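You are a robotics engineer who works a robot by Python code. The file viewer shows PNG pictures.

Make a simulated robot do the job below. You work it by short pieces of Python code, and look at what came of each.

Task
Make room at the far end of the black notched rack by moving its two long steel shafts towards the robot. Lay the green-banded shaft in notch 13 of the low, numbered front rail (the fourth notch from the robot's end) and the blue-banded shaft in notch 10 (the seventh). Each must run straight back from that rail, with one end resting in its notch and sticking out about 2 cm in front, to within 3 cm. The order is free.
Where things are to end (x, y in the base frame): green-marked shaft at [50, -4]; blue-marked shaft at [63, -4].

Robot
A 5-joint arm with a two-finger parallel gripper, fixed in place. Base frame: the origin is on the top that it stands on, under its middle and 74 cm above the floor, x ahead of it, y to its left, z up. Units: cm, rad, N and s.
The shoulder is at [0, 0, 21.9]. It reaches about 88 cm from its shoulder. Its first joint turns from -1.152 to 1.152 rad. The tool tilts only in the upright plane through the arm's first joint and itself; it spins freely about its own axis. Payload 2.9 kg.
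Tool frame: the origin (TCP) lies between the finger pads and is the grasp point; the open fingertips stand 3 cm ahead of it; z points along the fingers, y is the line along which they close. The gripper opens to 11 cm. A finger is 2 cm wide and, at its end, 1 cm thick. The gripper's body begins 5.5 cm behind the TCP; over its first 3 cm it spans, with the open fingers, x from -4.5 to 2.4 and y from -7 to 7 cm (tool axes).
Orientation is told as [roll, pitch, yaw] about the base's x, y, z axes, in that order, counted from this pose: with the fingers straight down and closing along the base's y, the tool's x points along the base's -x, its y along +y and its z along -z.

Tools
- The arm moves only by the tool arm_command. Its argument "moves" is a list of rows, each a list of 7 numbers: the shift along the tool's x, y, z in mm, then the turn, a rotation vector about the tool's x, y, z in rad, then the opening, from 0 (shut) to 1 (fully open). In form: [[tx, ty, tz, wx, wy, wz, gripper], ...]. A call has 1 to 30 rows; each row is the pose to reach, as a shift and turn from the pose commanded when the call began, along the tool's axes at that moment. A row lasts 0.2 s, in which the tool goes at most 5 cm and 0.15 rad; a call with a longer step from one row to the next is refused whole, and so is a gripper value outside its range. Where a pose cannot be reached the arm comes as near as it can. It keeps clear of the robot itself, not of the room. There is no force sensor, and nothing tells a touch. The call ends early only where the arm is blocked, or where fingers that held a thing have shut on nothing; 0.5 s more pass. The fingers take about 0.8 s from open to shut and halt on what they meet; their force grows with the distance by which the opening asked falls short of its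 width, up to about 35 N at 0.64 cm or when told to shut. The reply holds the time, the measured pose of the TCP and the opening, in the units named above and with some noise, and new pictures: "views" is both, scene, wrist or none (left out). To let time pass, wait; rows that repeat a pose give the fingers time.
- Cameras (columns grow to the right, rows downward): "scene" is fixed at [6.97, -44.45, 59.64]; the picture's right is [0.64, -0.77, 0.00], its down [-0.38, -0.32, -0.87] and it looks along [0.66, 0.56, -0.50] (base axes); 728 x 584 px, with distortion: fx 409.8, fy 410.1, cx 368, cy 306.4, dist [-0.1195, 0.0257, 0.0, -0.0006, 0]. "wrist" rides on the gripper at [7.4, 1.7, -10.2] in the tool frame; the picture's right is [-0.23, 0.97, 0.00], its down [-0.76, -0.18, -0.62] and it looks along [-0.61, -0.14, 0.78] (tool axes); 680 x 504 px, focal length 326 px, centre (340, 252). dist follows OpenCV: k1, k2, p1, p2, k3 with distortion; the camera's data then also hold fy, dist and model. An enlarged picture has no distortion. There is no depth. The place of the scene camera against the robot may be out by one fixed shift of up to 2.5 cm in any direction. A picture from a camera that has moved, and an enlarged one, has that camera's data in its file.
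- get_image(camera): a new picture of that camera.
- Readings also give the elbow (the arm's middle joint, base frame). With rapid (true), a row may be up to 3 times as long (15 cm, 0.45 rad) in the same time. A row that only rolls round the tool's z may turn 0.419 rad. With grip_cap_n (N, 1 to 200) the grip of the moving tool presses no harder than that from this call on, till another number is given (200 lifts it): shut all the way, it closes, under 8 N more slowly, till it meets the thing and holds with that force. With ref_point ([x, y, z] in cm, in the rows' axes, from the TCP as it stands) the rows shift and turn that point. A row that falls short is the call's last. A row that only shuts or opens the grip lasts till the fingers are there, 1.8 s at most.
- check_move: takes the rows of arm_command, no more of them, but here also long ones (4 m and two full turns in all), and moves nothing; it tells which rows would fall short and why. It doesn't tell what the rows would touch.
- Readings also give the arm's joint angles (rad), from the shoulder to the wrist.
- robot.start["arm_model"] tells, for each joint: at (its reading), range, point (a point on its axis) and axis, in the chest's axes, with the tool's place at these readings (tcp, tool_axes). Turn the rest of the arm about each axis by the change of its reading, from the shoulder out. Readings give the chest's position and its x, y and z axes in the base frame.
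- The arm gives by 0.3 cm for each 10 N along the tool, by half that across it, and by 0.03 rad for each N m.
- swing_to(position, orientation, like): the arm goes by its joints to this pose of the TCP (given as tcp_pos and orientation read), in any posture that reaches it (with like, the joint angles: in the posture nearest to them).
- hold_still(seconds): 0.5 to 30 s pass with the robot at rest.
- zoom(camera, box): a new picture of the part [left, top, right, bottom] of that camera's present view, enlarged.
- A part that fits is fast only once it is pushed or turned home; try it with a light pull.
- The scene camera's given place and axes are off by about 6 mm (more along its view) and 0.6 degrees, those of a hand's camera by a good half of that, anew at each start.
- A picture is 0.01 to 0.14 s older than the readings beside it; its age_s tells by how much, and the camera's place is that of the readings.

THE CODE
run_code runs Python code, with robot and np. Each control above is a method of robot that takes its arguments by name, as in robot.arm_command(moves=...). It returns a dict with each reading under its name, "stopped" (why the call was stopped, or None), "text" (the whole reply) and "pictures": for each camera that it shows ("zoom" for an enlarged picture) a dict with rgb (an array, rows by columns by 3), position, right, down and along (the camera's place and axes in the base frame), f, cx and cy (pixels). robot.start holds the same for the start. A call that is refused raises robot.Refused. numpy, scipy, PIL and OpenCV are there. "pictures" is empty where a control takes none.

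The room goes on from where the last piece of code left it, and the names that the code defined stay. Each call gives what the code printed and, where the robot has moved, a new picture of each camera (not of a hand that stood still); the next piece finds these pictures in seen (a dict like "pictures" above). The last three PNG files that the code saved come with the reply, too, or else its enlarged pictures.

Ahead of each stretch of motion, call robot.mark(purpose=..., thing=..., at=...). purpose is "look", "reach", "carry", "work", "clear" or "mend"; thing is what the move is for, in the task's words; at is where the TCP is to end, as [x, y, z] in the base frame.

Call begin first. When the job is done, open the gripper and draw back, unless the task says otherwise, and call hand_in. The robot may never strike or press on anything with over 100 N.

Request:
begin()

```text
The code runs in /workdir/runs/start0.
clock: 0.0
tcp_pos: [37.06, -2.15, 43.95]
orientation: [-0.001, -0.002, 0.0]
grip_width: 11.02
joint angles: [0.059, 0.03, 0.0, 1.382, 0.0, 1.73, -0.059]
elbow: [3.98, -0.21, 55.77]
chest position: [-0.05, -0.03, 21.97]
chest axes: [[1.0, 0.0, 0.0], [0.0, 1.0, 0.0], [0.0, 0.0, 1.0]]
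at 0 s; pictures: scene, wrist
```

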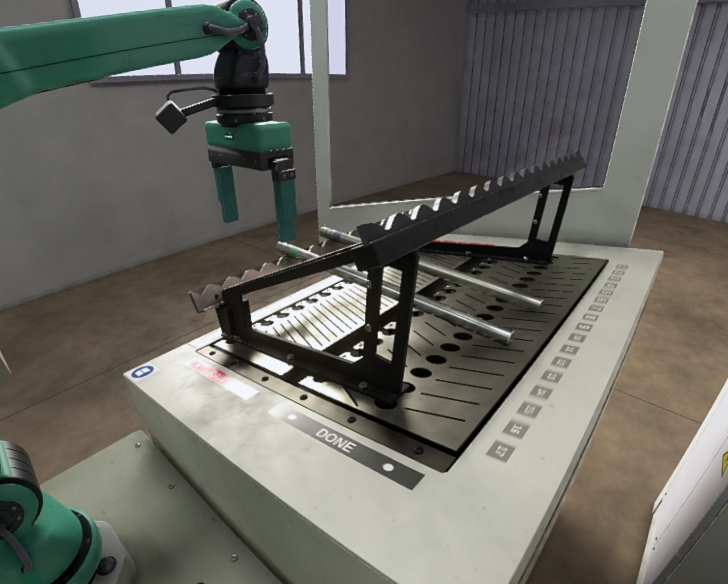

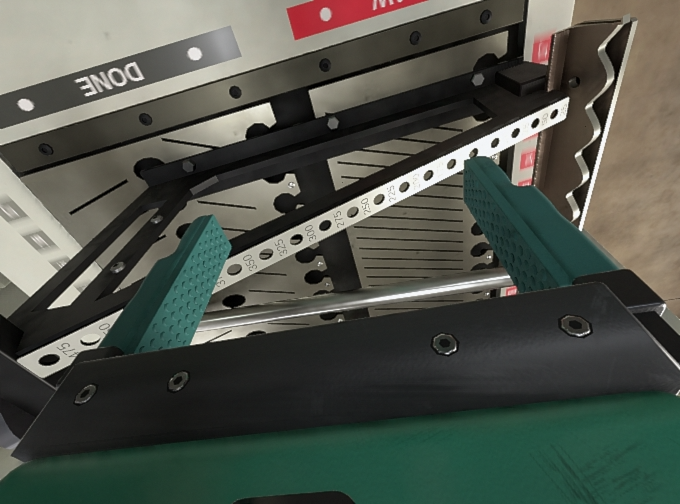

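```python
print(robot.start.keys())
print(robot.start['arm_model'])
print(robot.start['text'])
from PIL import Image
def save(p,name):
    Image.fromarray(np.asarray(p['rgb']).astype(np.uint8)).save(name)
for k,p in robot.start['pictures'].items():
    print(k,{a:b for a,b in p.items() if a!='rgb'})
z=robot.zoom(camera='scene',box=[170,130,610,480])
print(z['pictures'].keys())
z0=z['pictures']['zoom']; print({a:b for a,b in z0.items() if a!='rgb'}, z0['rgb'].shape)
save(z0,'z0.png')
z1=robot.zoom(camera='scene',box=[250,200,400,320])['pictures']['zoom']; save(z1,'z1.png')
z2=robot.zoom(camera='scene',box=[410,240,560,360])['pictures']['zoom']; save(z2,'z2.png')
```

```text
dict_keys(['stopped', 'text', 'clock', 'tcp_pos', 'orientation', 'grip_width', 'joint angles', 'elbow', 'chest position', 'chest axes', 'pictures', 'arm_model'])
{'at': [0.05882, 0.03019, 0.0, 1.38178, 0.0, 1.72962, -0.05864], 'range': [[-1.11701, 1.11701], [-1.46608, 2.05949], [0.0, 0.0], [0.03491, 2.56563], [0.0, 0.0], [-1.8675, 2.16421], [-3.00197, 3.00197]], 'point': [[0.0, 0.0, -11.9], [0.0, 0.0, 0.0], [0.31, -0.02, 10.2], [3.93, -0.23, 33.9], [14.19, -0.84, 38.49], [36.98, -2.18, 42.15], [36.98, -2.18, 35.55]], 'axis': [[0.0, 0.0, -1.0], [0.0588, 0.9983, 0.0], [0.0, 0.0, 0.0], [0.0588, 0.9983, 0.0], [0.0, 0.0, 0.0], [0.0588, 0.9983, 0.0], [0.0, 0.0, -1.0]], 'slides': [False, False, False, False, False, False, False], 'tcp': [36.98, -2.18, 22.05], 'tool_axes': [[-1.0, 0.0001, 0.0], [0.0001, 1.0, 0.0], [0.0, 0.0, -1.0]]}
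clock: 0.0
tcp_pos: [37.06, -2.15, 43.95]
orientation: [-0.001, -0.002, 0.0]
grip_width: 11.02
joint angles: [0.059, 0.03, 0.0, 1.382, 0.0, 1.73, -0.059]
elbow: [3.98, -0.21, 55.77]
chest position: [-0.05, -0.03, 21.97]
chest axes: [[1.0, 0.0, 0.0], [0.0, 1.0, 0.0], [0.0, 0.0, 1.0]]
scene {'position': array([  6.97, -44.45,  59.64]), 'right': array([ 0.6441, -0.765 ,  0.    ]), 'down': array([-0.3813, -0.321 , -0.8669]), 'along': array([ 0.6632,  0.5584, -0.4984]), 'f': 409.8, 'cx': 368.0, 'cy': 306.4, 'fy': 410.1, 'dist': array([-0.1195,  0.0257,  0.    , -0.0006,  0.    ]), 'model': 'radial', 'age_s': 0.032}
wrist {'position': array([29.56, -0.45, 54.02]), 'right': array([ 2.280e-01,  9.736e-01, -3.000e-04]), 'down': array([ 0.7609, -0.178 ,  0.624 ]), 'along': array([ 0.6075, -0.1425, -0.7815]), 'f': 325.8, 'cx': 340.0, 'cy': 252.0, 'age_s': 0.022}
dict_keys(['zoom'])
{'position': array([  6.97, -44.45,  59.64]), 'right': array([ 0.6441, -0.765 ,  0.    ]), 'down': array([-0.3813, -0.321 , -0.8669]), 'along': array([ 0.6632,  0.5584, -0.4984]), 'f': 637.4, 'cx': 324.6, 'cy': 292.9, 'age_s': 0.032} (581, 728, 3)
at 0 s; pictures: z0.png, z1.png, z2.png
```

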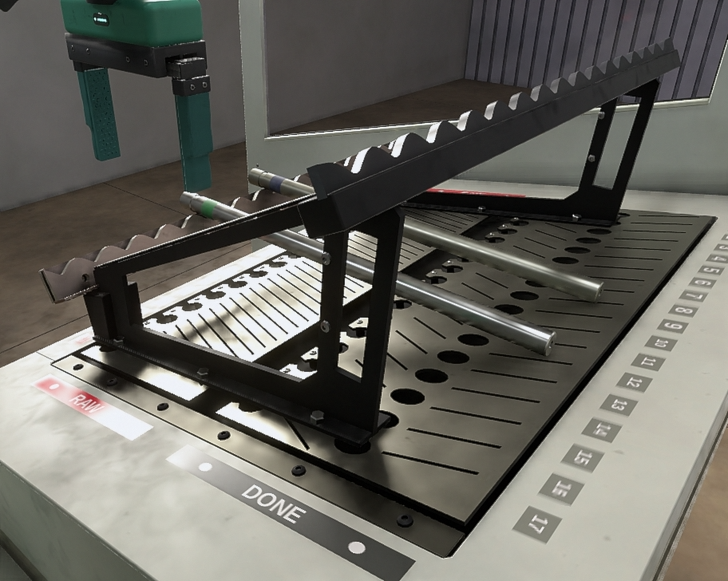

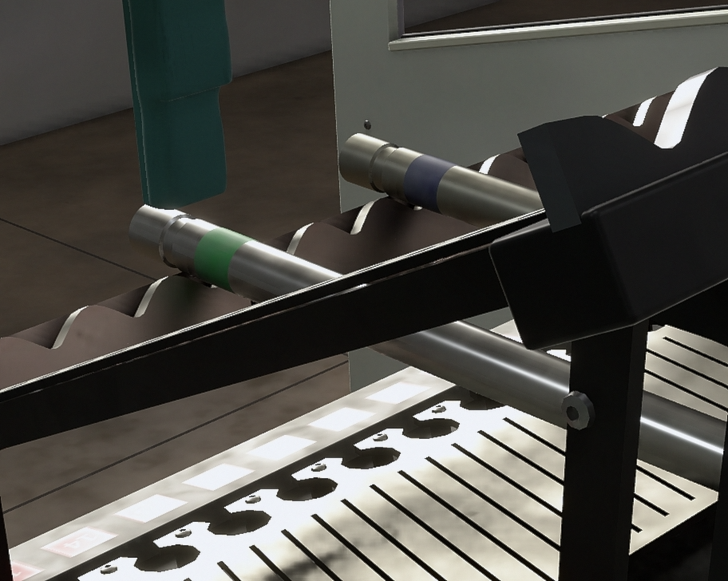

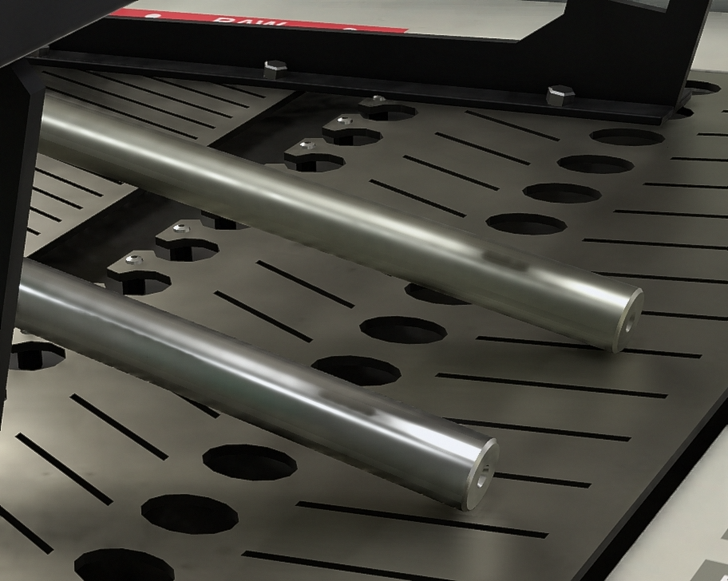

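```python
import cv2
def zoom(cam,box,name=None):
    p=robot.zoom(camera=cam,box=box)['pictures']['zoom']
    if name: save(p,name)
    return p
def ray(p,u,v):
    f=p['f']; fy=p.get('fy',f)
    if p.get('dist') is not None:
        K=np.array([[f,0,p['cx']],[0,fy,p['cy']],[0,0,1]])
        x,y=cv2.undistortPointsIter(np.array([[[u,v]]],float),K,np.array(p['dist']),None,None,(3,100,1e-9))[0,0]
    else:
        x=(u-p['cx'])/f;y=(v-p['cy'])/fy
    d=x*np.array(p['right'])+y*np.array(p['down'])+np.array(p['along'])
    return np.array(p['position'],float),d/np.linalg.norm(d)
def hit(p,u,v,axis,val):
    o,d=ray(p,u,v); return o+d*(val-o[axis])/d[axis]
def proj(p,P):
    q=np.array(P,float)-p['position']
    x=q@p['right']/(q@p['along']);y=q@p['down']/(q@p['along'])
    if p.get('dist') is not None:
        k1,k2,p1,p2,k3=p['dist'];r=x*x+y*y;s=1+k1*r+k2*r*r+k3*r**3
        x,y=x*s+2*p1*x*y+p2*(r+2*x*x),y*s+p1*(r+2*y*y)+2*p2*x*y
    return np.array([p['cx']+p['f']*x,p['cy']+p.get('fy',p['f'])*y]).T
def tri(*obs):
    A=np.zeros((3,3));b=np.zeros(3);R=[]
    for p,u,v in obs:
        o,d=ray(p,u,v);M=np.eye(3)-np.outer(d,d);A+=M;b+=M@o;R.append((o,M))
    X=np.linalg.solve(A,b)
    return X.round(2),[round(float(np.linalg.norm(M@(X-o))),2) for o,M in R]
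np.set_printoptions(suppress=True,precision=3)
z3=zoom('scene',[175,250,325,370],'z3.png')
z4=zoom('scene',[280,300,480,460],'z4.png')
w1=zoom('wrist',[440,0,680,300],'w1.png')
```

```text
at 0 s; pictures: z3.png, z4.png, w1.png
```

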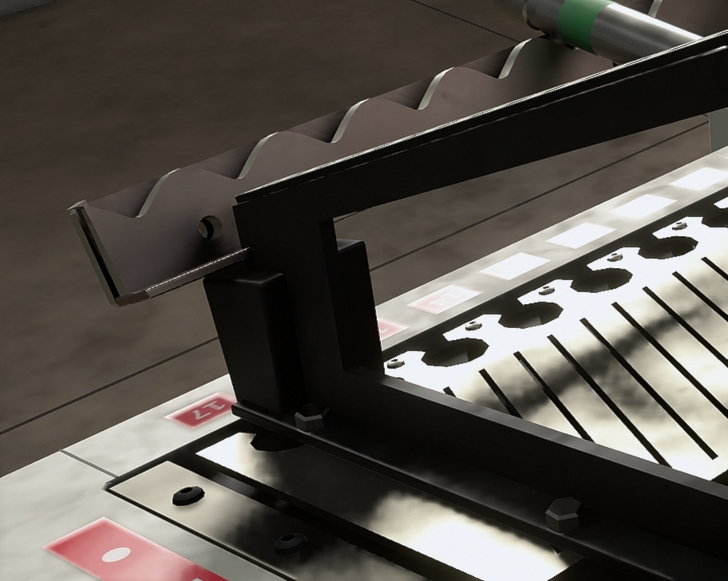

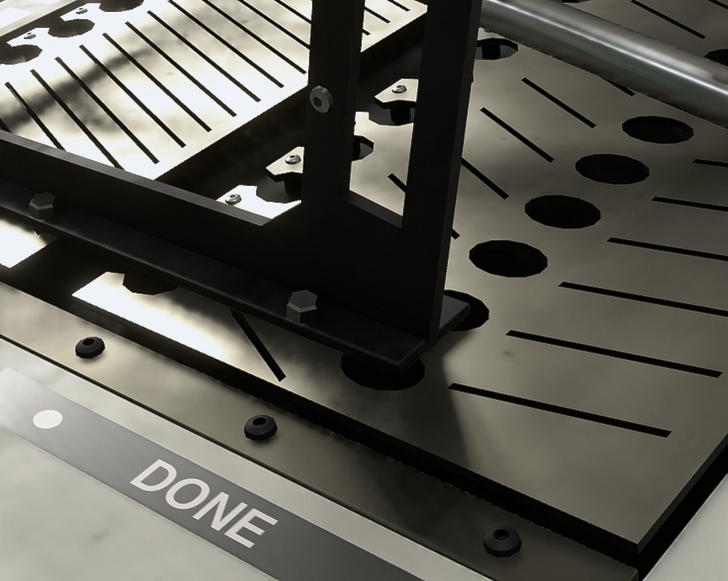

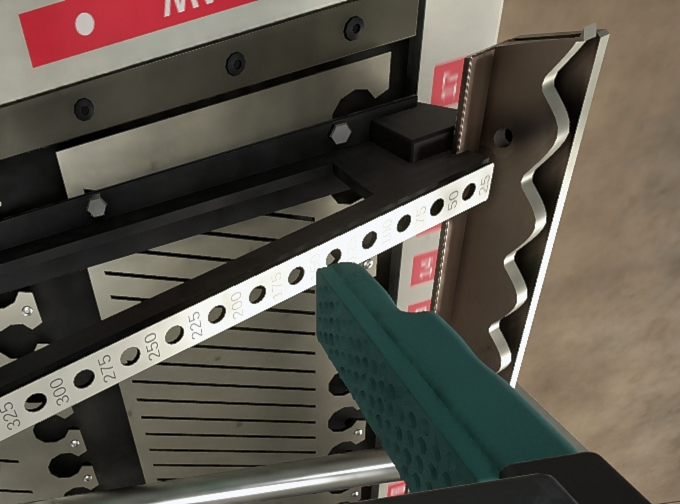

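```python
W0=robot.start['pictures']['wrist'];S0=robot.start['pictures']['scene']
for a,b in [((47,149),(404,520)),((146,119),(298,470)),((235,92),(223,435)),((325,65),(162,406)),((415,38),(111,381)),((484,16),(78,367)),((26,105),(357,548)),((194,54),(205,467)),((189,166),(317,414)),((334,123),(203,371))]:
    print(tri((W0,*a),(z0,*b)))
print('hex',tri((w1,341,132),(z3,310,412)))
print('hole',tri((w1,503,137),(z3,209,227)))
print('corner',tri((w1,590,28),(z3,80,205)))
for a,b in [((549,85),(140,215)),((528,180),(240,178)),((510,262),(335,141)),((495,328),(422,108))]:
    print('notch',tri((w1,*a),(z3,*b)))
for a,b in [((563,125),(172,171)),((541,215),(270,133)),((522,298),(360,100)),((505,358),(445,69))]:
    print('tooth',tri((w1,*a),(z3,*b)))
print('beam',tri((w1,493,163),(z3,236,197)))
z5=zoom('scene',[330,140,600,300],'z5.png')
w2=zoom('wrist',[0,200,260,460],'w2.png')
w3=zoom('wrist',[180,200,560,380],'w3.png')
```

```text
(array([ 34.07, -29.26,  24.34]), [0.45, 0.45])
(array([ 33.91, -19.63,  22.92]), [0.53, 0.53])
(array([ 33.75, -11.12,  21.66]), [0.63, 0.63])
(array([33.65, -2.67, 20.36]), [0.7, 0.7])
(array([33.53,  5.68, 19.19]), [0.78, 0.78])
(array([33.44, 12.11, 17.88]), [0.8, 0.8])
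(array([ 30.34, -28.15,  24.19]), [0.54, 0.54])
(array([ 30.13, -13.12,  21.95]), [0.69, 0.69])
(array([ 38.62, -17.4 ,  24.24]), [0.43, 0.43])
(array([38.41, -3.01, 21.93]), [0.59, 0.59])
hex (array([38.13, 11.1 , 19.65]), [0.71, 0.71])
hole (array([38.6 , 16.73, 25.29]), [0.7, 0.7])
corner (array([34.64, 18.22, 27.18]), [0.63, 0.63])
notch (array([36.57, 17.75, 26.21]), [0.69, 0.69])
notch (array([40.59, 17.64, 26.28]), [0.62, 0.62])
notch (array([44.71, 17.5 , 26.43]), [0.56, 0.56])
notch (array([48.71, 17.41, 26.48]), [0.46, 0.46])
tooth (array([38.09, 17.89, 27.4 ]), [0.58, 0.58])
tooth (array([42.  , 17.66, 27.64]), [0.46, 0.46])
tooth (array([46.22, 17.71, 27.65]), [0.56, 0.56])
tooth (array([50.04, 17.5 , 27.72]), [0.39, 0.39])
beam (array([39.25, 15.65, 26.67]), [0.63, 0.63])
at 0 s; pictures: z5.png, w2.png, w3.png
```

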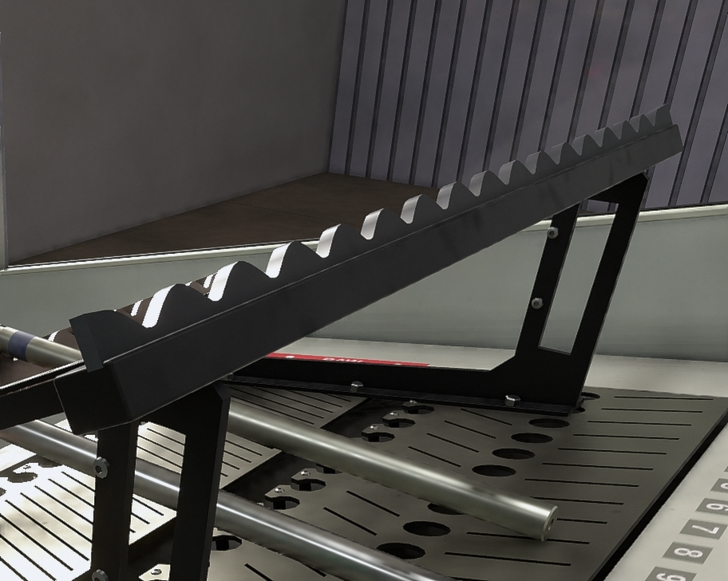

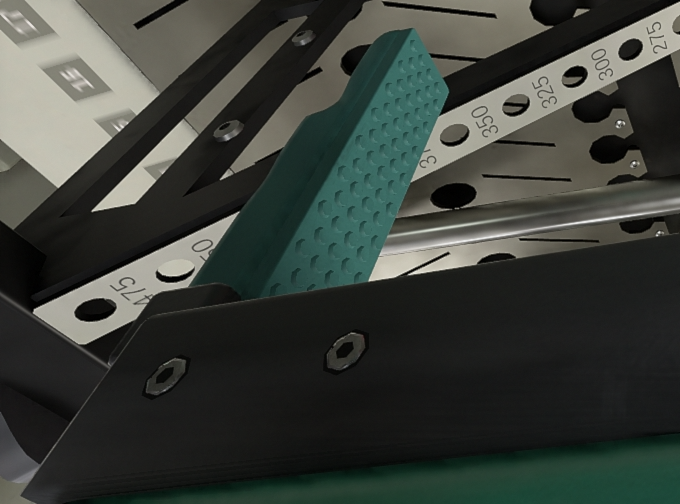

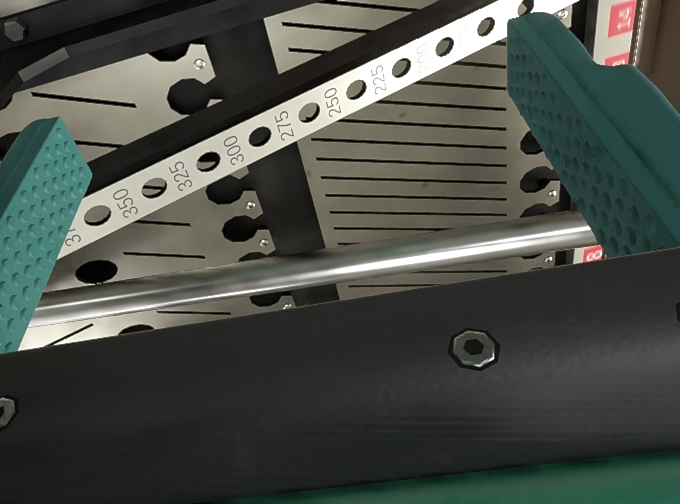

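```python
z6=zoom('scene',[195,140,325,250])
T=np.array([37.0,-2.17,43.97])
im=z6['rgb'].copy()
for dx in(-1,1):
    for dy in(-6.5,-5.5,5.5,6.5):
        u,v=proj(z6,T+[dx,dy,-3]);cv2.circle(im,(int(u),int(v)),2,(255,0,0),-1);print(dx,dy,u,v, proj(W0,T+[dx,dy,-3]))
Image.fromarray(np.clip((im/255.)**0.6*255,0,255).astype(np.uint8)).save('z6.png')
```

```text
-1 -6.5 555.2796954454234 594.9622550011769 [200.772 214.056]
-1 -5.5 527.6254796950354 584.6640085045199 [220.413 209.868]
-1 5.5 260.33038026092686 485.1250866212527 [463.684 158.001]
-1 6.5 238.9490416580402 477.1628179621631 [488.615 152.685]
1 -6.5 617.7094081884212 570.8724906192424 [220.031 246.904]
1 -5.5 590.0912837042179 561.1119305283454 [238.381 243.314]
1 5.5 322.2808487594781 466.4646692799395 [463.568 199.253]
1 6.5 300.7903958470232 458.86969818939406 [486.43 194.78]
at 0 s; pictures: z6.png
```

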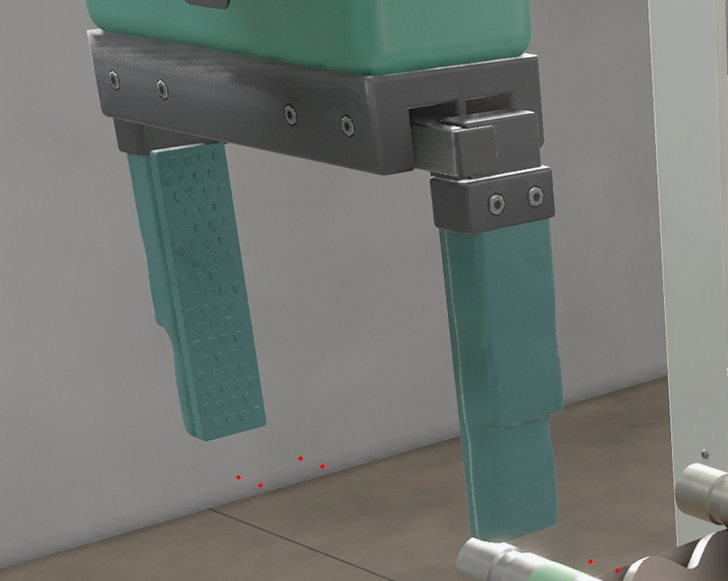

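```python
from scipy.optimize import least_squares
from scipy.spatial.transform import Rotation as Rot
def isscene(p): return np.allclose(p['position'],S0['position'],atol=0.05)
def corr(p,x):
    q=dict(p);R=np.array([p['right'],p['down'],p['along']]).T
    if isscene(p):
        t=x[0:3];r=x[3:6]
    else:
        t=R@x[6:9];r=x[9:12]
    R2=R@Rot.from_rotvec(r).as_matrix()
    q['position']=p['position']+t;q['right'],q['down'],q['along']=R2.T
    return q
known=[(T+[-1,5.5,-3],z6,203,441),(T+[1,5.5,-3],z6,266,425),(T+[1,-6.5,-3],z6,558,525),(T+[-1,-5.5,-3],z6,470,538),
 (T+[-1,-5.5,-3],w2,414,27),(T+[1,-5.5,-3],w2,450,92),(T+[-1,5.5,-3],w1,317,268),(T+[1,5.5,-3],w1,316,337)]
tracks=[]
for a,b in [((47,149),(404,520)),((146,119),(298,470)),((235,92),(223,435)),((325,65),(162,406)),((415,38),(111,381)),((484,16),(78,367)),((26,105),(357,548)),((194,54),(205,467)),((325,14),(55,386)),((189,166),(317,414)),((334,123),(203,371))]:
    tracks.append([(W0,*a),(z0,*b)])
tracks+=[[(w1,341,132),(z3,310,412)],[(w1,503,137),(z3,209,227)],[(w1,590,28),(z3,80,205)]]
# gripper body screws
for a,b in [((85,394),(348,126)),((178,381),(291,115)),((444,344),(163,89)),((575,325),(114,79))]:
    tracks.append([(W0,*a),(z6,*b)])
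def ba():
    P0=np.array([tri(*t)[0] for t in tracks])
    def res(x):
        r=list(x[0:3]/1.5)+list(x[3:6]/0.008)+list(x[6:9]/0.25)+list(x[9:12]/0.005)
        for P,p,u,v in known:
            s=(0.1/np.linalg.norm(P-p['position'])+0.001)
            r+=list((proj(corr(p,x),P)-[u,v])/p['f']/s)
        for i,t in enumerate(tracks):
            for p,u,v in t:
                r+=list((proj(corr(p,x),x[12+3*i:15+3*i])-[u,v])/p['f']/(0.0015 if isscene(p) else 0.003))
        return np.array(r)
    s=least_squares(res,np.r_[np.zeros(12),P0.ravel()],loss='soft_l1')
    C=np.linalg.inv(s.jac.T@s.jac)
    print('cal',s.x[:12],'\nsd',np.sqrt(np.diag(C))[:12],'cost',s.cost,'max',np.abs(s.fun).max())
    return s.x[:12],s.x[12:].reshape(-1,3)
X,PP=ba();print(PP)
def ctri(*obs): return tri(*[(corr(p,X),u,v) for p,u,v in obs])
for a,b in [((549,85),(140,215)),((528,180),(240,178)),((510,262),(335,141)),((495,328),(422,108))]:
    print('notch',ctri((w1,*a),(z3,*b)))
```

```text
cal [ 1.105 -0.568 -1.584  0.006  0.002 -0.007  0.149 -0.101  0.337  0.005
 -0.     0.002] 
sd [0.494 0.535 0.412 0.008 0.005 0.006 0.093 0.104 0.137 0.006 0.005 0.004] cost 65.70518030370073 max 59.76787571806162
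[[ 34.564 -29.976  23.427]
 [ 34.53  -20.284  21.746]
 [ 34.479 -11.597  20.242]
 [ 34.468  -2.873  18.737]
 [ 34.429   5.792  17.401]
 [ 34.374  12.473  16.014]
 [ 30.823 -28.864  23.272]
 [ 30.766 -13.651  20.629]
 [ 30.545  -1.666  22.842]
 [ 39.363 -18.036  22.964]
 [ 39.383  -3.2    20.237]
 [ 39.255  11.549  17.647]
 [ 39.898  17.679  23.158]
 [ 35.611  19.143  25.28 ]
 [ 34.725  -6.827  50.29 ]
 [ 34.748  -4.76   50.27 ]
 [ 34.8     0.337  50.23 ]
 [ 34.814   2.48   50.204]]
notch (array([37.76, 18.68, 24.18]), [0.04, 0.04])
notch (array([42.06, 18.78, 24.06]), [0.03, 0.03])
notch (array([46.49, 18.82, 24.06]), [0.0, 0.0])
notch (array([50.78, 18.83, 24.03]), [0.02, 0.02])
at 0 s; pictures: none, as the robot has not moved
```

```python
del tracks[8]
X,PP=ba()
def chit(p,u,v,a,val): return hit(corr(p,X),u,v,a,val)
for xx in(58.5,59.4,60.3):
    print('green',xx,chit(z1,140,225,0,xx),chit(z2,483,474,0,xx))
for xx in(71.5,72.4,73.3):
    print('blue',xx,chit(z1,348,157,0,xx),chit(z2,630,320,0,xx))
print('beam top',ctri((w2,33,310),(z5,72,398)))
print('high rail',chit(z5,70,320,0,35.6),chit(z5,88,370,0,35.6),chit(z5,130,420,0,35.6),chit(z5,73,434,0,35.6),chit(z5,53,382,0,35.6))
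# wrist plane through green axis
o,d1=ray(corr(w3,X),40,308);_,d2=ray(corr(w3,X),585,228);n=np.cross(d1,d2)
for p,u,v in[(z1,140,225),(z2,483,474)]:
    a,d=ray(corr(p,X),u,v);print(a+d*((o-a)@n)/(d@n))
z7=zoom('scene',[265,215,365,295],'z7.png')
z8=zoom('scene',[465,280,565,360],'z8.png')
```

```text
cal [ 0.967 -0.679 -1.513  0.006  0.003 -0.008  0.146 -0.091  0.35   0.005
  0.     0.002] 
sd [0.493 0.534 0.411 0.008 0.005 0.006 0.093 0.106 0.135 0.006 0.005 0.004] cost 6.142307249882981 max 2.3782411294282864
green 58.5 [58.5   22.552 26.21 ] [ 58.5   -29.906  25.456]
green 59.4 [59.4   23.757 25.642] [ 59.4   -29.636  24.874]
green 60.3 [60.3   24.962 25.074] [ 60.3   -29.365  24.293]
blue 71.5 [71.5   22.702 25.955] [ 71.5   -29.797  25.257]
blue 72.4 [72.4   23.663 25.499] [ 72.4   -29.58   24.791]
blue 73.3 [73.3   24.623 25.044] [ 73.3   -29.363  24.326]
beam top (array([ 38.82, -18.84,  42.91]), [1.8, 1.8])
high rail [ 35.6   -20.527  45.716] [ 35.6   -21.403  43.997] [ 35.6   -23.434  42.578] [ 35.6   -20.649  41.176] [ 35.6   -19.637  43.056]
[60.076 24.662 25.215]
[ 58.73  -29.837  25.308]
at 0 s; pictures: z7.png, z8.png
```

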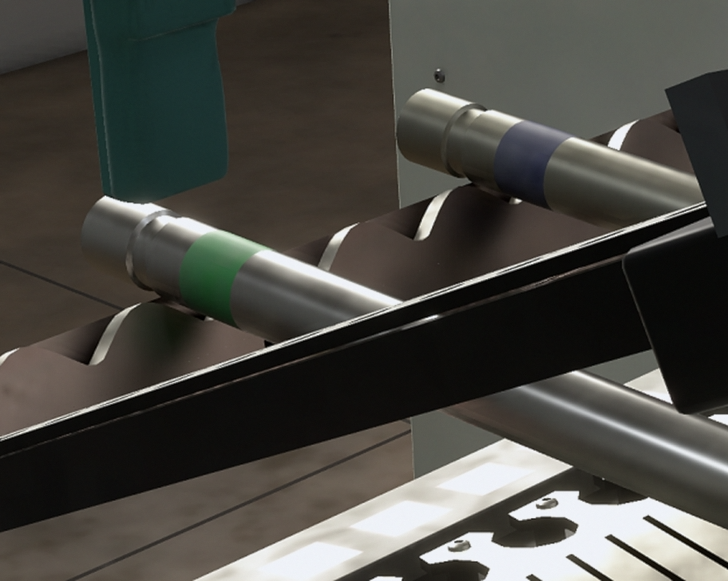

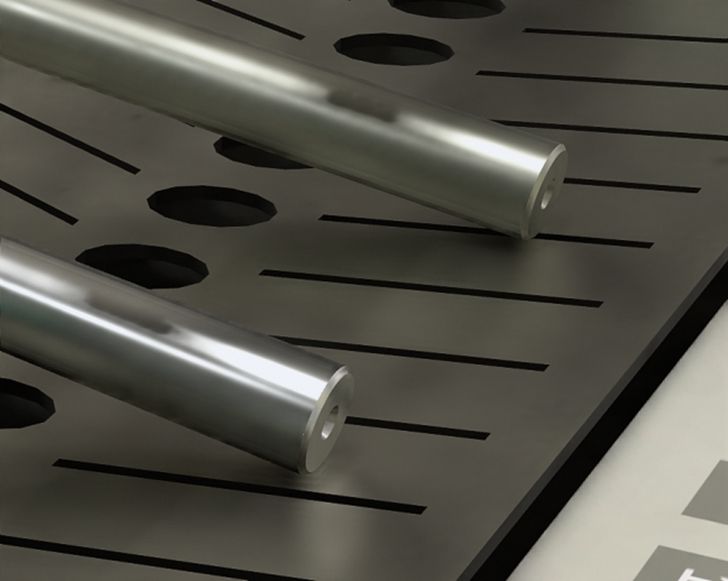

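```python
R0=np.diag([-1.,1,-1])
cmd=dict(p=np.array([36.99,-2.17,43.95]),yaw=0.0,g=1.0)
def Rt(yaw): return Rot.from_euler('z',yaw).as_matrix()@R0
def rows_for(poses):
    R=Rt(cmd['yaw'])
    return [list(map(float,np.r_[R.T@(np.array(p)-cmd['p'])*10,0,0,-(y-cmd['yaw']),g])) for p,y,g in poses]
def prof(n,a=0.25):
    t=np.arange(1,n+1)/n;v=1/(1-a)
    return np.where(t<a,v*t*t/(2*a),np.where(t>1-a,1-v*(1-t)**2/(2*a),v*(t-a/2)))
def path(pts,n,yaw=None,g=None,r=2.0,a=0.3):
    P=[cmd['p']]+[np.array(p,float) for p in pts];D=[P[0]]
    for i in range(1,len(P)-1):
        u=P[i-1]-P[i];v=P[i+1]-P[i];lu,lv=np.linalg.norm(u),np.linalg.norm(v)
        A=P[i]+u/lu*min(r,lu*(0.9 if i==1 else 0.5));B=P[i]+v/lv*min(r,lv*(0.9 if i==len(P)-2 else 0.5))
        for t in np.linspace(0,1,15): D.append((1-t)**2*A+2*t*(1-t)*P[i]+t*t*B)
    D.append(P[-1]);D=np.array(D);L=np.r_[0,np.cumsum(np.linalg.norm(np.diff(D,axis=0),axis=1)+1e-9)]
    yaw=cmd['yaw'] if yaw is None else yaw;g=cmd['g'] if g is None else g
    return [(np.array([np.interp(s*L[-1],L,D[:,k]) for k in range(3)]),cmd['yaw']+s*(yaw-cmd['yaw']),float(np.clip(cmd['g']+s*(g-cmd['g']),0,1))) for s in prof(n,a)]
def run(poses,views='both',**k):
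    r=robot.arm_command(moves=rows_for(poses),views=views,**k)
    cmd['p'],cmd['yaw'],cmd['g']=np.array(poses[-1][0],float),poses[-1][1],poses[-1][2]
    print(r['stopped'],r['clock'],r['tcp_pos'],r['orientation'],r['grip_width'],r['joint angles'])
    return r
ps=path([[58,-1,44]],15,yaw=np.pi/2,g=0.65,a=0.25)
print(robot.check_move(moves=rows_for(ps+[([59.4,-3.3,25],np.pi/2,.65),([72.4,-3.3,35],np.pi/2,.65),([72.4,-3.3,25],np.pi/2,.65)]))['text'])
```

```text
would fall short: row 11, 12, 13, 14, 15, 16, 17, 18 (row 11: joint 4 at its end (1 is at the shoulder); short by 0.4 cm and 0.035 rad; no clear posture reaches the last pose from here)
at 0 s; pictures: scene, wrist
```

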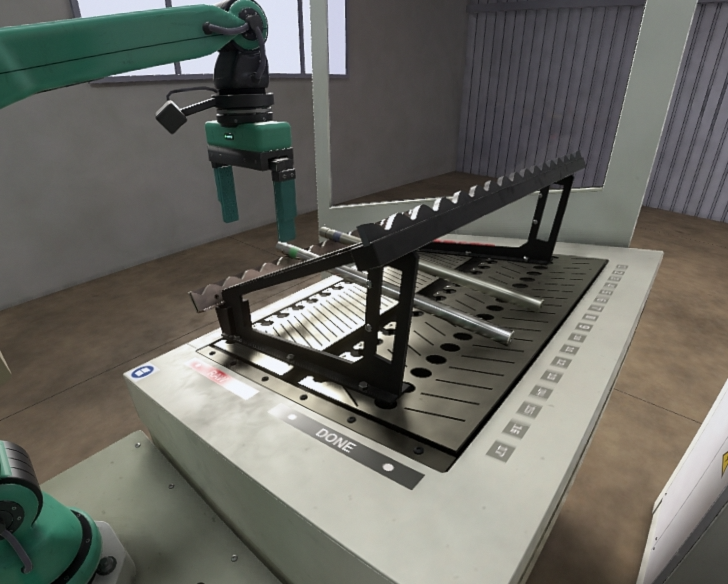

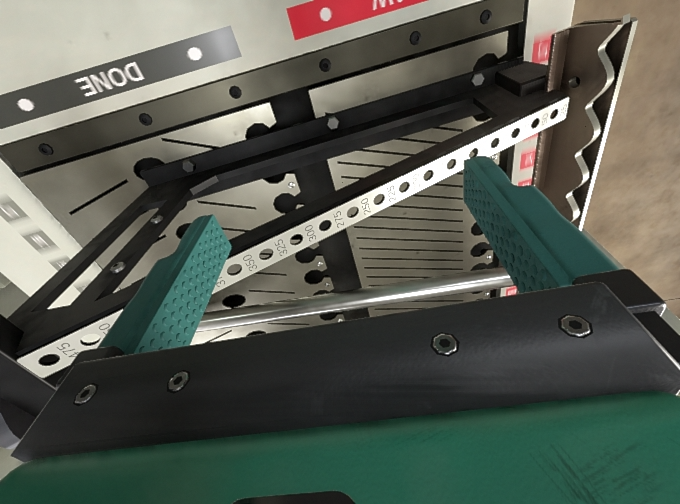

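```python
b0=ctri((w1,493,163),(z3,236,197));print(b0)
xb=b0[0][0]
print('near edge',chit(w1,493,163,0,xb),chit(w1,0,398,0,xb),chit(w2,33,310,0,xb))
A=chit(w1,493,163,0,xb);B=chit(w2,33,310,0,xb)
n=np.cross(B-A,[1,0,0])
for p,u,v in[(w1,488,199),(w1,0,441),(w2,80,346)]:
    o,d=ray(corr(p,X),u,v);print('far edge',o+d*((A-o)@n)/(d@n))
print('scene beam',chit(z3,728,33,0,xb),chit(z7,700,204,0,xb))
z9=zoom('scene',[0,0,320,256])
im=np.clip((z9['rgb']/255.)**0.6*255,0,255).astype(np.uint8)
E=np.array([3.93,-.23,55.8]);Wr=np.array([36.98,-2.18,64.05])
for s in np.linspace(0,1,11):
    for dz,c in[(0,(255,0,0)),(-4,(255,255,0))]:
        u,v=proj(corr(z9,X),E+s*(Wr-E)+[0,0,dz]);cv2.circle(im,(int(u),int(v)),3,c,-1)
Image.fromarray(im).save('z9.png')
```

```text
(array([40.62, 16.65, 24.46]), [0.02, 0.02])
near edge [40.62  16.678 24.426] [40.62  -7.143 36.747] [ 40.62  -20.512  43.657]
far edge [42.431 16.797 24.364]
far edge [42.405 -7.751 37.059]
far edge [ 42.39  -20.593  43.699]
scene beam [ 40.62  -10.791  38.64 ] [ 40.62  -16.719  41.779]
at 0 s; pictures: z9.png
```

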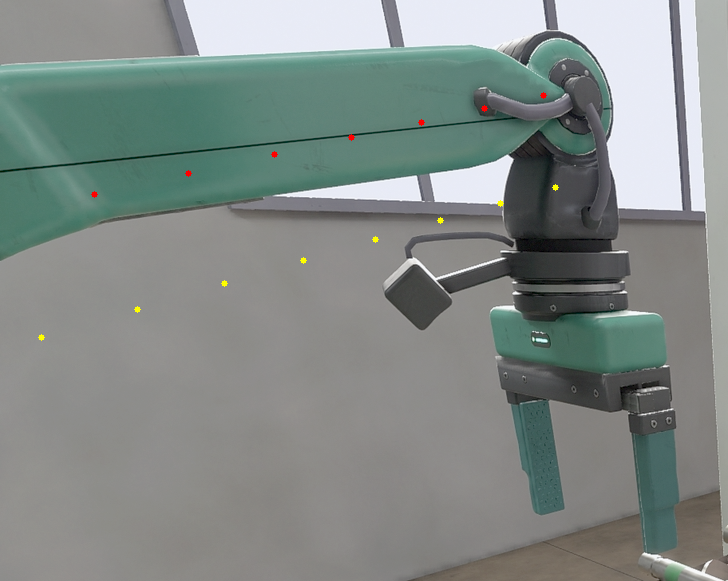

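```python
cmd['tilt']=0.0
def Rt(p,yaw,tilt):
    ph=np.arctan2(p[1],p[0])
    z=np.array([np.sin(tilt)*np.cos(ph),np.sin(tilt)*np.sin(ph),-np.cos(tilt)])
    xr=np.array([-np.cos(yaw),-np.sin(yaw),0]);y=np.cross(z,xr);y/=np.linalg.norm(y)
    return np.array([np.cross(y,z),y,z]).T
def rows_for(poses):
    R=Rt(cmd['p'],cmd['yaw'],cmd['tilt'])
    return [list(map(float,np.r_[R.T@(np.array(p)-cmd['p'])*10,Rot.from_matrix(R.T@Rt(p,y,t)).as_rotvec(),g])) for p,y,t,g in poses]
def path(pts,n,yaw=None,tilt=None,g=None,r=2.0,a=0.3):
    P=[cmd['p']]+[np.array(p,float) for p in pts];D=[P[0]]
    for i in range(1,len(P)-1):
        u=P[i-1]-P[i];v=P[i+1]-P[i];lu,lv=np.linalg.norm(u),np.linalg.norm(v)
        A=P[i]+u/lu*min(r,lu*(0.9 if i==1 else 0.5));B=P[i]+v/lv*min(r,lv*(0.9 if i==len(P)-2 else 0.5))
        for t in np.linspace(0,1,15): D.append((1-t)**2*A+2*t*(1-t)*P[i]+t*t*B)
    D.append(P[-1]);D=np.array(D);L=np.r_[0,np.cumsum(np.linalg.norm(np.diff(D,axis=0),axis=1)+1e-9)]
    yaw=cmd['yaw'] if yaw is None else yaw;g=cmd['g'] if g is None else g;tilt=cmd['tilt'] if tilt is None else tilt
    return [(np.array([np.interp(s*L[-1],L,D[:,k]) for k in range(3)]),cmd['yaw']+s*(yaw-cmd['yaw']),cmd['tilt']+s*(tilt-cmd['tilt']),float(np.clip(cmd['g']+s*(g-cmd['g']),0,1))) for s in prof(n,a)]
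def run(poses,views='both',**k):
    r=robot.arm_command(moves=rows_for(poses),views=views,**k)
    cmd['p']=np.array(poses[-1][0],float);cmd['yaw'],cmd['tilt'],cmd['g']=poses[-1][1:]
    print(r['stopped'],r['clock'],r['tcp_pos'],r['orientation'],r['grip_width'],r['joint angles'])
    return r
def chk(poses):
    t=robot.check_move(moves=rows_for(poses))['text'];print(t);return t
H=np.pi/2;rad=np.radians
ps=path([[55,-1,43.5]],15,yaw=H,tilt=rad(12),g=0.65,a=0.25)
t=chk(ps+[([59.4,-3.3,25],H,0,.65),([59.4,-3.3,30],H,0,.65),([72.4,-3.3,30],H,rad(36),.65),([72.4,-3.3,25],H,rad(36),.65),([63.6,-4,30],H,rad(18),.65)])
if 'would fall short: row' not in t:
    robot.mark(purpose='reach',thing='green-banded shaft',at=[59.4,-3.3,25.3])
    r1=run(ps)
```

```text
every row is in reach
None 3.5 [54.71, -1.18, 43.54] [-0.212, 0.003, 1.572] 7.3 [0.021, 0.511, 0.0, 0.749, 0.0, 1.67, -1.592]
at 3 s; pictures: scene, wrist
```

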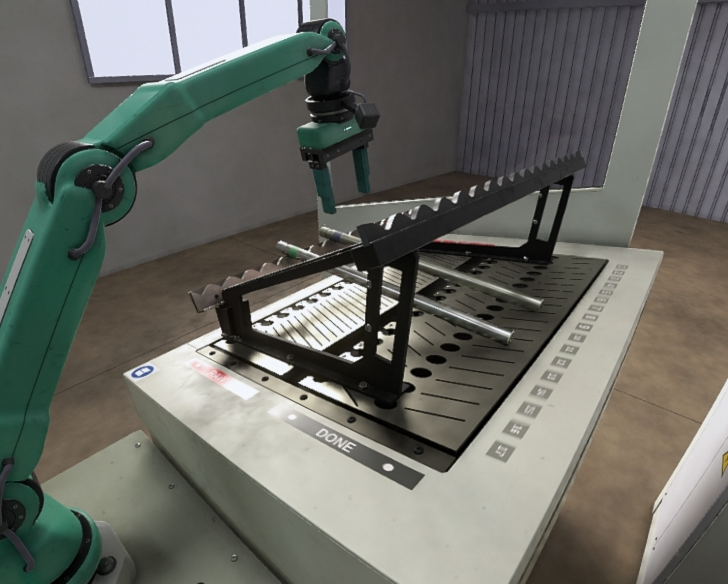

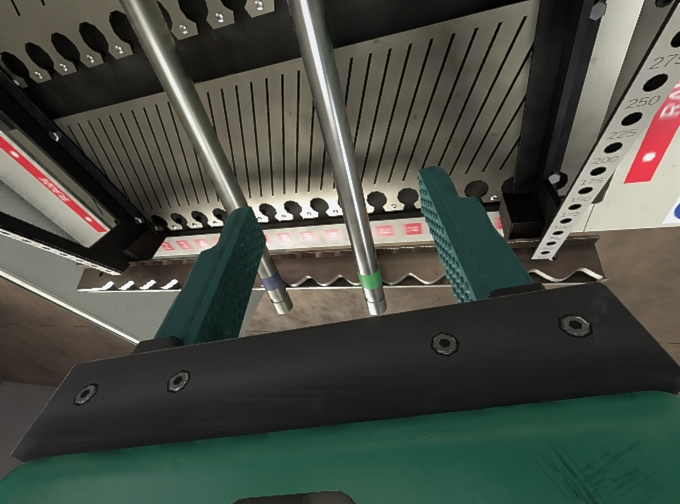

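```python
W1=r1['pictures']['wrist'];print({a:b for a,b in W1.items() if a!='rgb'})
w4=zoom('wrist',[240,200,460,350],'w4.png')
w5=zoom('wrist',[470,150,680,310],'w5.png')
z10=zoom('scene',[270,125,400,229])
Image.fromarray(np.clip((z10['rgb']/255.)**0.6*255,0,255).astype(np.uint8)).save('z10.png')
rs=[robot.get_image(camera='wrist') for _ in range(6)]
print([r['tcp_pos'] for r in rs],[r['orientation'] for r in rs],w4['position'],w5['position'])
```

```text
{'position': array([51.02, -8.62, 53.07]), 'right': array([-0.952,  0.226, -0.205]), 'down': array([0.042, 0.763, 0.645]), 'along': array([ 0.302,  0.605, -0.736]), 'f': 325.8, 'cx': 340.0, 'cy': 252.0, 'age_s': 0.015}
Traceback (most recent call last):
  File "code10", line 8, in <module>
    print([r['tcp_pos'] for r in rs],[r['orientation'] for r in rs],w4['position'],w5['position'])
           ~^^^^^^^^^^^
KeyError: 'tcp_pos'
at 3 s; pictures: w4.png, w5.png, z10.png
```

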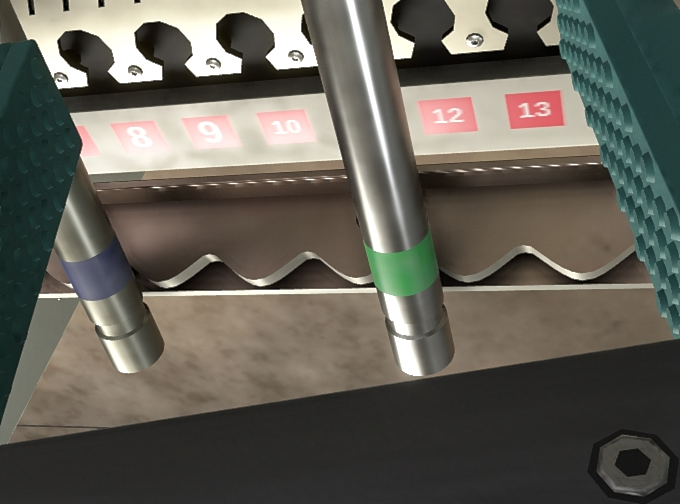

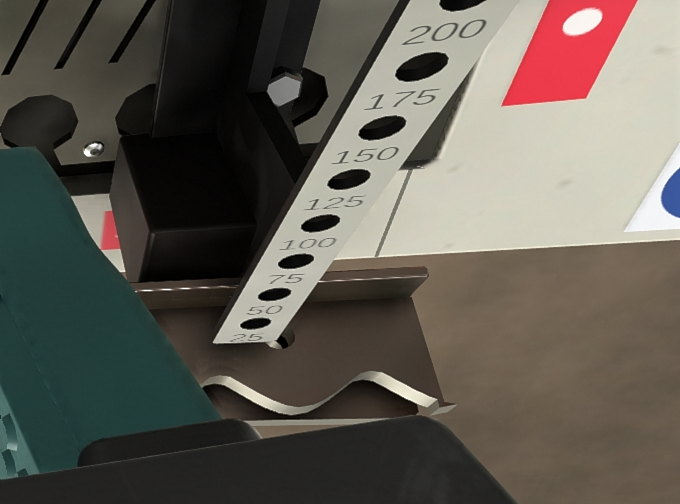

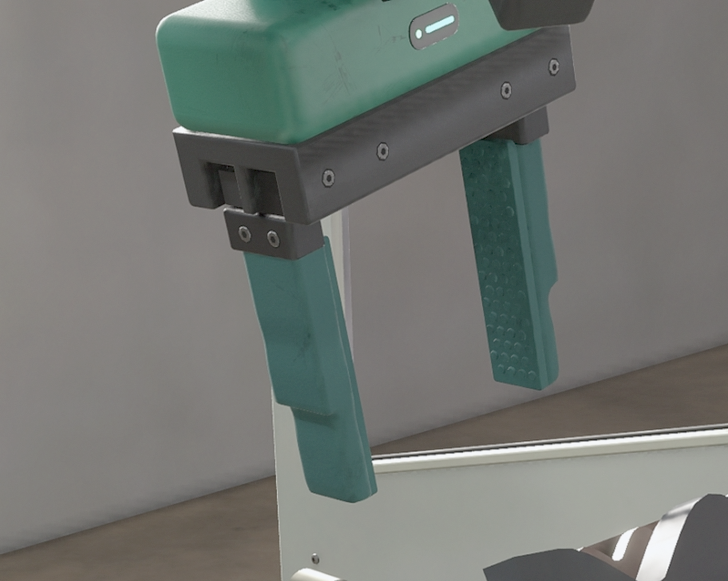

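```python
pw=[r['pictures']['wrist'] for r in rs]+[w4,w5]
print(np.array([p['position'] for p in pw]),np.array([p['along'] for p in pw]))
def camR(p): return np.array([p['right'],p['down'],p['along']]).T
def avgpose(ps):
    return np.mean([p['position'] for p in ps],0),Rot.from_matrix([camR(p) for p in ps]).mean().as_matrix()
p0,C0=avgpose([W0,w1,w2,w3]);p1,C1=avgpose(pw)
Rtc=R0.T@C0;ttc=R0.T@(p0-T);print(ttc,Rtc)
def toolpose(p,C):
    R=C@Rtc.T;return p-R@ttc,R
T1,R1=toolpose(p1,C1);print(T1,R1)
hw=3.62
known+=[(T1+R1@[-1,-hw,3],z10,494,380),(T1+R1@[1,-hw,3],z10,541,391),(T1+R1@[1,hw,3],z10,378,493),(T1+R1@[-1,hw+1,3],z10,310,492)]
for a,b in [((85,394),(554,66)),((178,381),(506,90)),((444,344),(382,151)),((575,325),(328,178))]:
    tracks.append([(W1,*a),(z10,*b)])
tracks[10].append((w5,285,88));tracks[11].append((w5,279,338));tracks[12].append((w5,435,407));tracks[9].append((W1,598,10))
for a,b in [((469,191),(255,323)),((437,207),(274,293)),((403,223),(295,261)),((369,240),(320,223)),((296,275),(382,127)),((257,294),(421,66))]:
    tracks.append([(w1,*a),(w5,*b)])
tracks.append([(W1,649,157),(z3,116,554)])
X,PP=ba();print(PP[9:])
print('tooth',ctri((w1,563,125),(z3,172,171),(w5,372,376)),ctri((w1,541,215),(z3,270,133),(w5,218,380)))
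print('tooth12/13',ctri((z3,446,69),(w4,526,249),(z1,77,308)))
print('tooth 9/10',ctri((z7,344,227),(w4,309,255)),'8/9',ctri((z7,441,192),(w4,212,258)))
print('n16',ctri((w1,549,85),(z3,140,215),(w5,292,410)))
print('n13',ctri((z3,422,108),(w4,584,276),(w1,495,328)),'n12',ctri((z7,96,363),(w4,470,278)),'n10',ctri((z7,322,266),(w4,362,280)),'n9',ctri((z7,420,238),(w4,260,283)))
print('gband',ctri((z7,222,276),(w4,401,258)),'bband',ctri((z7,533,165),(w4,95,268)))
print('gend',ctri((z7,101,229),(w4,424,357)),'bend',ctri((z7,414,124),(w4,136,356)))
```

```text
[[51.02 -8.62 53.07]
 [51.02 -8.62 53.07]
 [51.02 -8.62 53.07]
 [51.02 -8.62 53.07]
 [51.02 -8.62 53.07]
 [51.02 -8.62 53.07]
 [51.02 -8.62 53.07]
 [51.02 -8.62 53.07]] [[ 0.302  0.605 -0.736]
 [ 0.302  0.605 -0.736]
 [ 0.302  0.605 -0.736]
 [ 0.302  0.605 -0.736]
 [ 0.302  0.605 -0.736]
 [ 0.302  0.605 -0.736]
 [ 0.302  0.605 -0.736]
 [ 0.302  0.605 -0.736]]
[  7.44   1.72 -10.05] [[-0.228 -0.761 -0.607]
 [ 0.974 -0.178 -0.142]
 [ 0.    -0.624  0.781]]
[54.796 -1.207 43.578] [[ 0.002 -0.978  0.21 ]
 [-1.    -0.002 -0.003]
 [ 0.003 -0.21  -0.978]]
cal [ 0.73  -0.87  -1.385  0.005  0.005 -0.008  0.182 -0.062  0.323  0.005
 -0.002  0.003] 
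sd [0.235 0.285 0.317 0.005 0.003 0.004 0.08  0.058 0.1   0.003 0.003 0.004] cost 8.908912338966623 max 1.6407862960275297
[[39.432 -3.312 20.051]
 [39.364 11.629 17.38 ]
 [40.017 17.807 22.982]
 [35.842 19.496 24.836]
 [34.727 -6.793 50.34 ]
 [34.745 -4.724 50.324]
 [34.774  0.345 50.302]
 [34.773  2.454 50.288]
 [58.015 -3.427 50.774]
 [55.988 -3.413 50.323]
 [51.012 -3.473 49.287]
 [48.985 -3.506 48.856]
 [41.528 15.358 25.143]
 [41.536 13.39  26.155]
 [41.542 11.431 27.153]
 [41.542  9.485 28.171]
 [41.53   5.6   30.132]
 [41.54   3.648 31.126]
 [30.783 11.158 15.888]]
tooth (array([38.67, 17.49, 26.18]), [0.8, 0.26, 0.62]) (array([42.78, 17.51, 26.19]), [0.77, 0.27, 0.61])
tooth12/13 (array([54.33, 20.8 , 23.63]), [0.62, 1.35, 0.74])
tooth 9/10 (array([62.58, 16.22, 26.65]), [0.15, 0.15]) 8/9 (array([66.56, 16.24, 26.62]), [0.19, 0.19])
n16 (array([38.75, 20.57, 22.82]), [0.95, 0.17, 0.81])
n13 (array([52.45, 20.68, 22.74]), [0.24, 0.82, 0.91]) n12 (array([57.69, 22.16, 22.16]), [0.07, 0.07]) n10 (array([61.24, 16.92, 26.18]), [1.07, 1.07]) n9 (array([65.8 , 17.65, 25.49]), [1.13, 1.13])
gband (array([59.37, 17.77, 25.56]), [0.06, 0.06]) bband (array([72.87, 18.21, 25.22]), [0.01, 0.01])
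gend (array([59.42, 23.41, 25.58]), [0.02, 0.02]) bend (array([72.98, 23.83, 25.28]), [0.01, 0.01])
at 3 s; pictures: none, as the robot has not moved
```

```python
print('n16',ctri((w1,549,85),(z3,140,215),(w5,372,376)))
print('n15',ctri((w1,528,180),(z3,240,178),(w5,218,380)))
print('n14',ctri((w1,510,262),(z3,335,141)))
print('n13',ctri((z3,422,108),(w1,495,328)))
print('n12',ctri((z7,96,363),(w4,526,249)))
print('n10',ctri((z7,322,272),(w4,309,255)))
print('n9',ctri((z7,420,238),(w4,212,258)))
print('t',ctri((w1,563,125),(z3,172,171),(w5,292,410)),ctri((z3,446,69),(w4,584,276)),ctri((z7,344,227),(w4,260,283)),ctri((z7,441,192),(w4,166,285)))
print('t alt',ctri((z7,344,227),(w4,260,283)))
print('wrist only',[chit(w4,u,v,2,23.85) for u,v in[(526,249),(309,255),(212,258)]])
print('lip',chit(w4,520,288,2,24.5),chit(w4,280,293,2,24.5),chit(w1,606,33,2,24.5),chit(w1,514,385,2,24.5))
for z in(25.2,25.5):
    print('green',[chit(W1,u,v,2,z) for u,v in[(305,0),(352,200)]],chit(w4,424,357,2,z),chit(z8,330,421,2,z))
    print('blue',[chit(W1,u,v,2,z) for u,v in[(138,0),(232,197)]],chit(w4,136,356,2,z),chit(z8,548,193,2,z))
w6=zoom('wrist',[100,0,400,222],'w6.png')
```

```text
n16 (array([37.69, 18.56, 24.24]), [0.11, 0.13, 0.1])
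n15 (array([42.03, 18.7 , 24.09]), [0.08, 0.12, 0.09])
n14 (array([46.67, 18.95, 23.85]), [0.01, 0.01])
n13 (array([51.  , 18.95, 23.83]), [0.02, 0.02])
n12 (array([54.93, 18.54, 24.17]), [0.15, 0.15])
n10 (array([63.61, 18.47, 24.31]), [0.13, 0.13])
n9 (array([68.1 , 18.81, 23.99]), [0.12, 0.12])
t (array([39.73, 19.48, 24.79]), [0.2, 0.11, 0.11]) (array([52.77, 19.42, 24.94]), [0.03, 0.03]) (array([65.92, 19.77, 24.71]), [0.01, 0.01]) (array([70.36, 19.95, 24.57]), [0.01, 0.01])
t alt (array([65.92, 19.77, 24.71]), [0.01, 0.01])
wrist only [array([54.914, 19.021, 23.85 ]), array([63.77 , 19.051, 23.85 ]), array([68.143, 19.084, 23.85 ])]
lip [55.262 20.504 24.5  ] [65.297 20.607 24.5  ] [36.165 20.42  24.5  ] [55.212 20.512 24.5  ]
green [array([59.343, -8.779, 25.2  ]), array([59.415,  7.396, 25.2  ])] [59.546 23.841 25.2  ] [ 58.85  -30.082  25.2  ]
blue [array([ 72.261, -11.728,  25.2  ]), array([72.544,  5.575, 25.2  ])] [73.048 23.911 25.2  ] [ 71.624 -30.097  25.2  ]
green [array([59.252, -8.775, 25.5  ]), array([59.323,  7.224, 25.5  ])] [59.453 23.49  25.5  ] [ 58.386 -30.22   25.5  ]
blue [array([ 72.029, -11.692,  25.5  ]), array([72.309,  5.423, 25.5  ])] [72.807 23.559 25.5  ] [ 71.044 -30.235  25.5  ]
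at 3 s; pictures: w6.png
```

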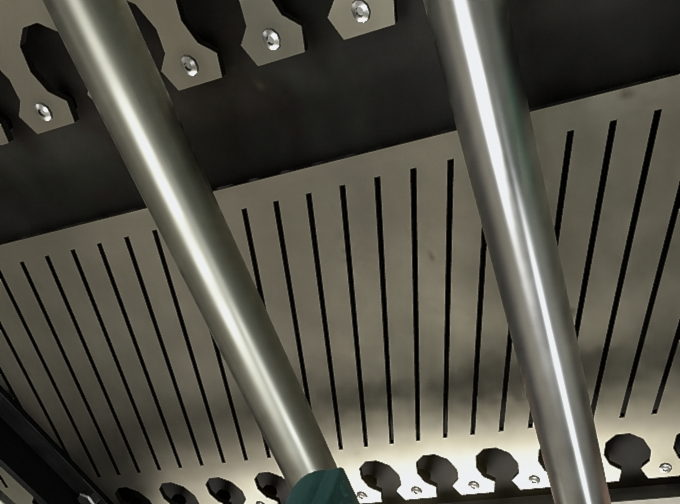

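```python
ps=path([[59.3,-3.2,31],[59.3,-3.2,25.3]],11,tilt=0.0,g=0.55,r=4)
t=chk(ps)
if 'every row' in t:
    robot.mark(purpose='reach',thing='green-banded shaft',at=[59.3,-3.2,25.3])
    r2=run(ps)
```

```text
every row is in reach
None 6.0 [59.22, -3.44, 25.35] [-0.001, 0.001, 1.573] 6.09 [0.058, 0.745, 0.0, 0.895, 0.0, 1.501, -1.628]
at 6 s; pictures: scene, wrist
```

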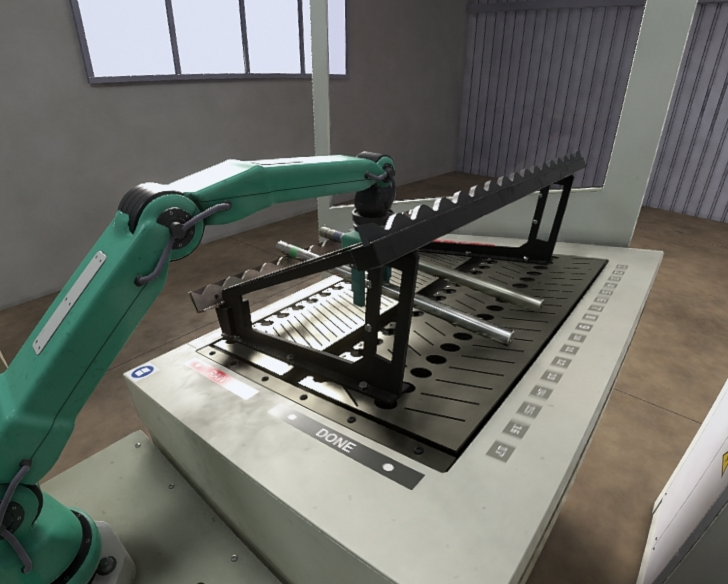

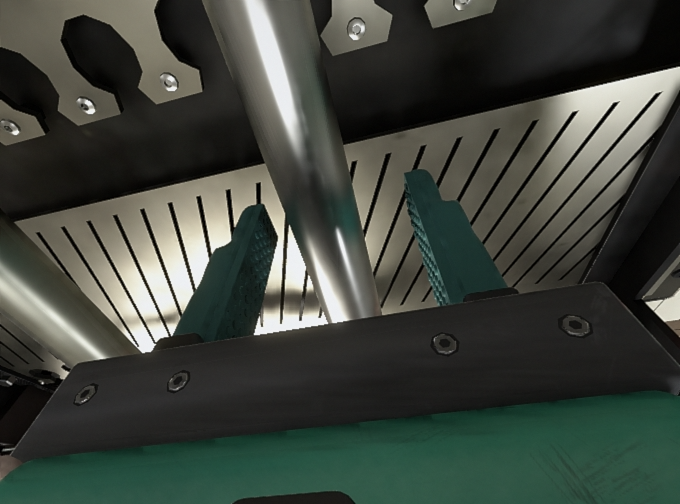

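```python
W2=r2['pictures']['wrist']
def plane(p,a,b):
    o,d1=ray(corr(p,X),*a);_,d2=ray(corr(p,X),*b);n=np.cross(d1,d2);return o,n/np.linalg.norm(n)
def cyl(edges,ys,r=None):
    for y in ys:
        A=[];b=[]
        for p,a,c,s in edges:
            o,n=plane(p,a,c)
            if r is None: A.append([n[0],n[2],s]);b.append(n@o-n[1]*y)
            else: A.append([n[0],n[2]]);b.append(n@o-n[1]*y-s*r)
        s=np.linalg.lstsq(np.array(A),np.array(b),rcond=None)[0];print(y,s,np.array(A)@s-b)
eg=[(W2,(204,0),(328,322),1),(W2,(310,0),(381,315),-1),(w6,(424,0),(548,504),1),(w6,(508,0),(609,504),-1)]
cyl(eg+[(w3,(40,308),(585,228),0)],[-9,-3.2,1])
cyl(eg[:2],[-9,-3.2,1],1.25)
eb=[(w6,(42,0),(282,485),1),(w6,(127,0),(337,465),-1),(W2,(0,210),(140,350),-1),(W2,(0,291),(82,361),1)]
cyl(eb,[-9,-3.2,1])
print(chit(z8,330,421,0,59.15),chit(z8,548,193,0,72.1), toolpose(W2['position'],camR(W2))[0])
```

```text
-9 [59.289 25.267  1.231] [ 0.01  -0.03  -0.006  0.035 -0.01 ]
-3.2 [59.339 25.358  1.241] [ 0.056 -0.027 -0.053  0.029 -0.007]
1 [59.375 25.425  1.249] [ 0.089 -0.024 -0.088  0.026 -0.004]
-9 [59.362 24.947] [-0. -0.]
-3.2 [59.404 24.947] [0. 0.]
1 [59.435 24.946] [0. 0.]
-9 [72.892 24.53   1.144] [-0.157  0.175 -0.173  0.16 ]
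-3.2 [72.965 24.609  1.185] [-0.155  0.172 -0.17   0.157]
1 [73.017 24.666  1.215] [-0.153  0.17  -0.168  0.155]
[ 59.15  -29.993  25.006] [ 72.1   -29.983  24.954] [59.194 -3.445 25.422]
at 6 s; pictures: none, as the robot has not moved
```

```python
r3=run([(cmd['p'],H,0.0,0.0)],views='none')
if 2.0<r3['grip_width']<2.9:
    robot.mark(purpose='carry',thing='green-banded shaft',at=[50.6,-4.1,25.3])
    r4=run(path([[59.3,-3.2,29.8]],6))
    za=zoom('scene',[265,205,365,285],'za.png');zb=zoom('scene',[465,270,565,350],'zb.png')
```

```text
None 6.8 [59.29, -3.36, 25.41] [-0.003, 0.001, 1.571] 2.47 [0.056, 0.742, 0.0, 0.902, 0.0, 1.494, -1.627]
None 8.5 [59.3, -3.29, 29.92] [-0.001, 0.001, 1.571] 2.63 [0.056, 0.768, 0.0, 0.724, 0.0, 1.648, -1.627]
at 9 s; pictures: scene, wrist, za.png, zb.png
```

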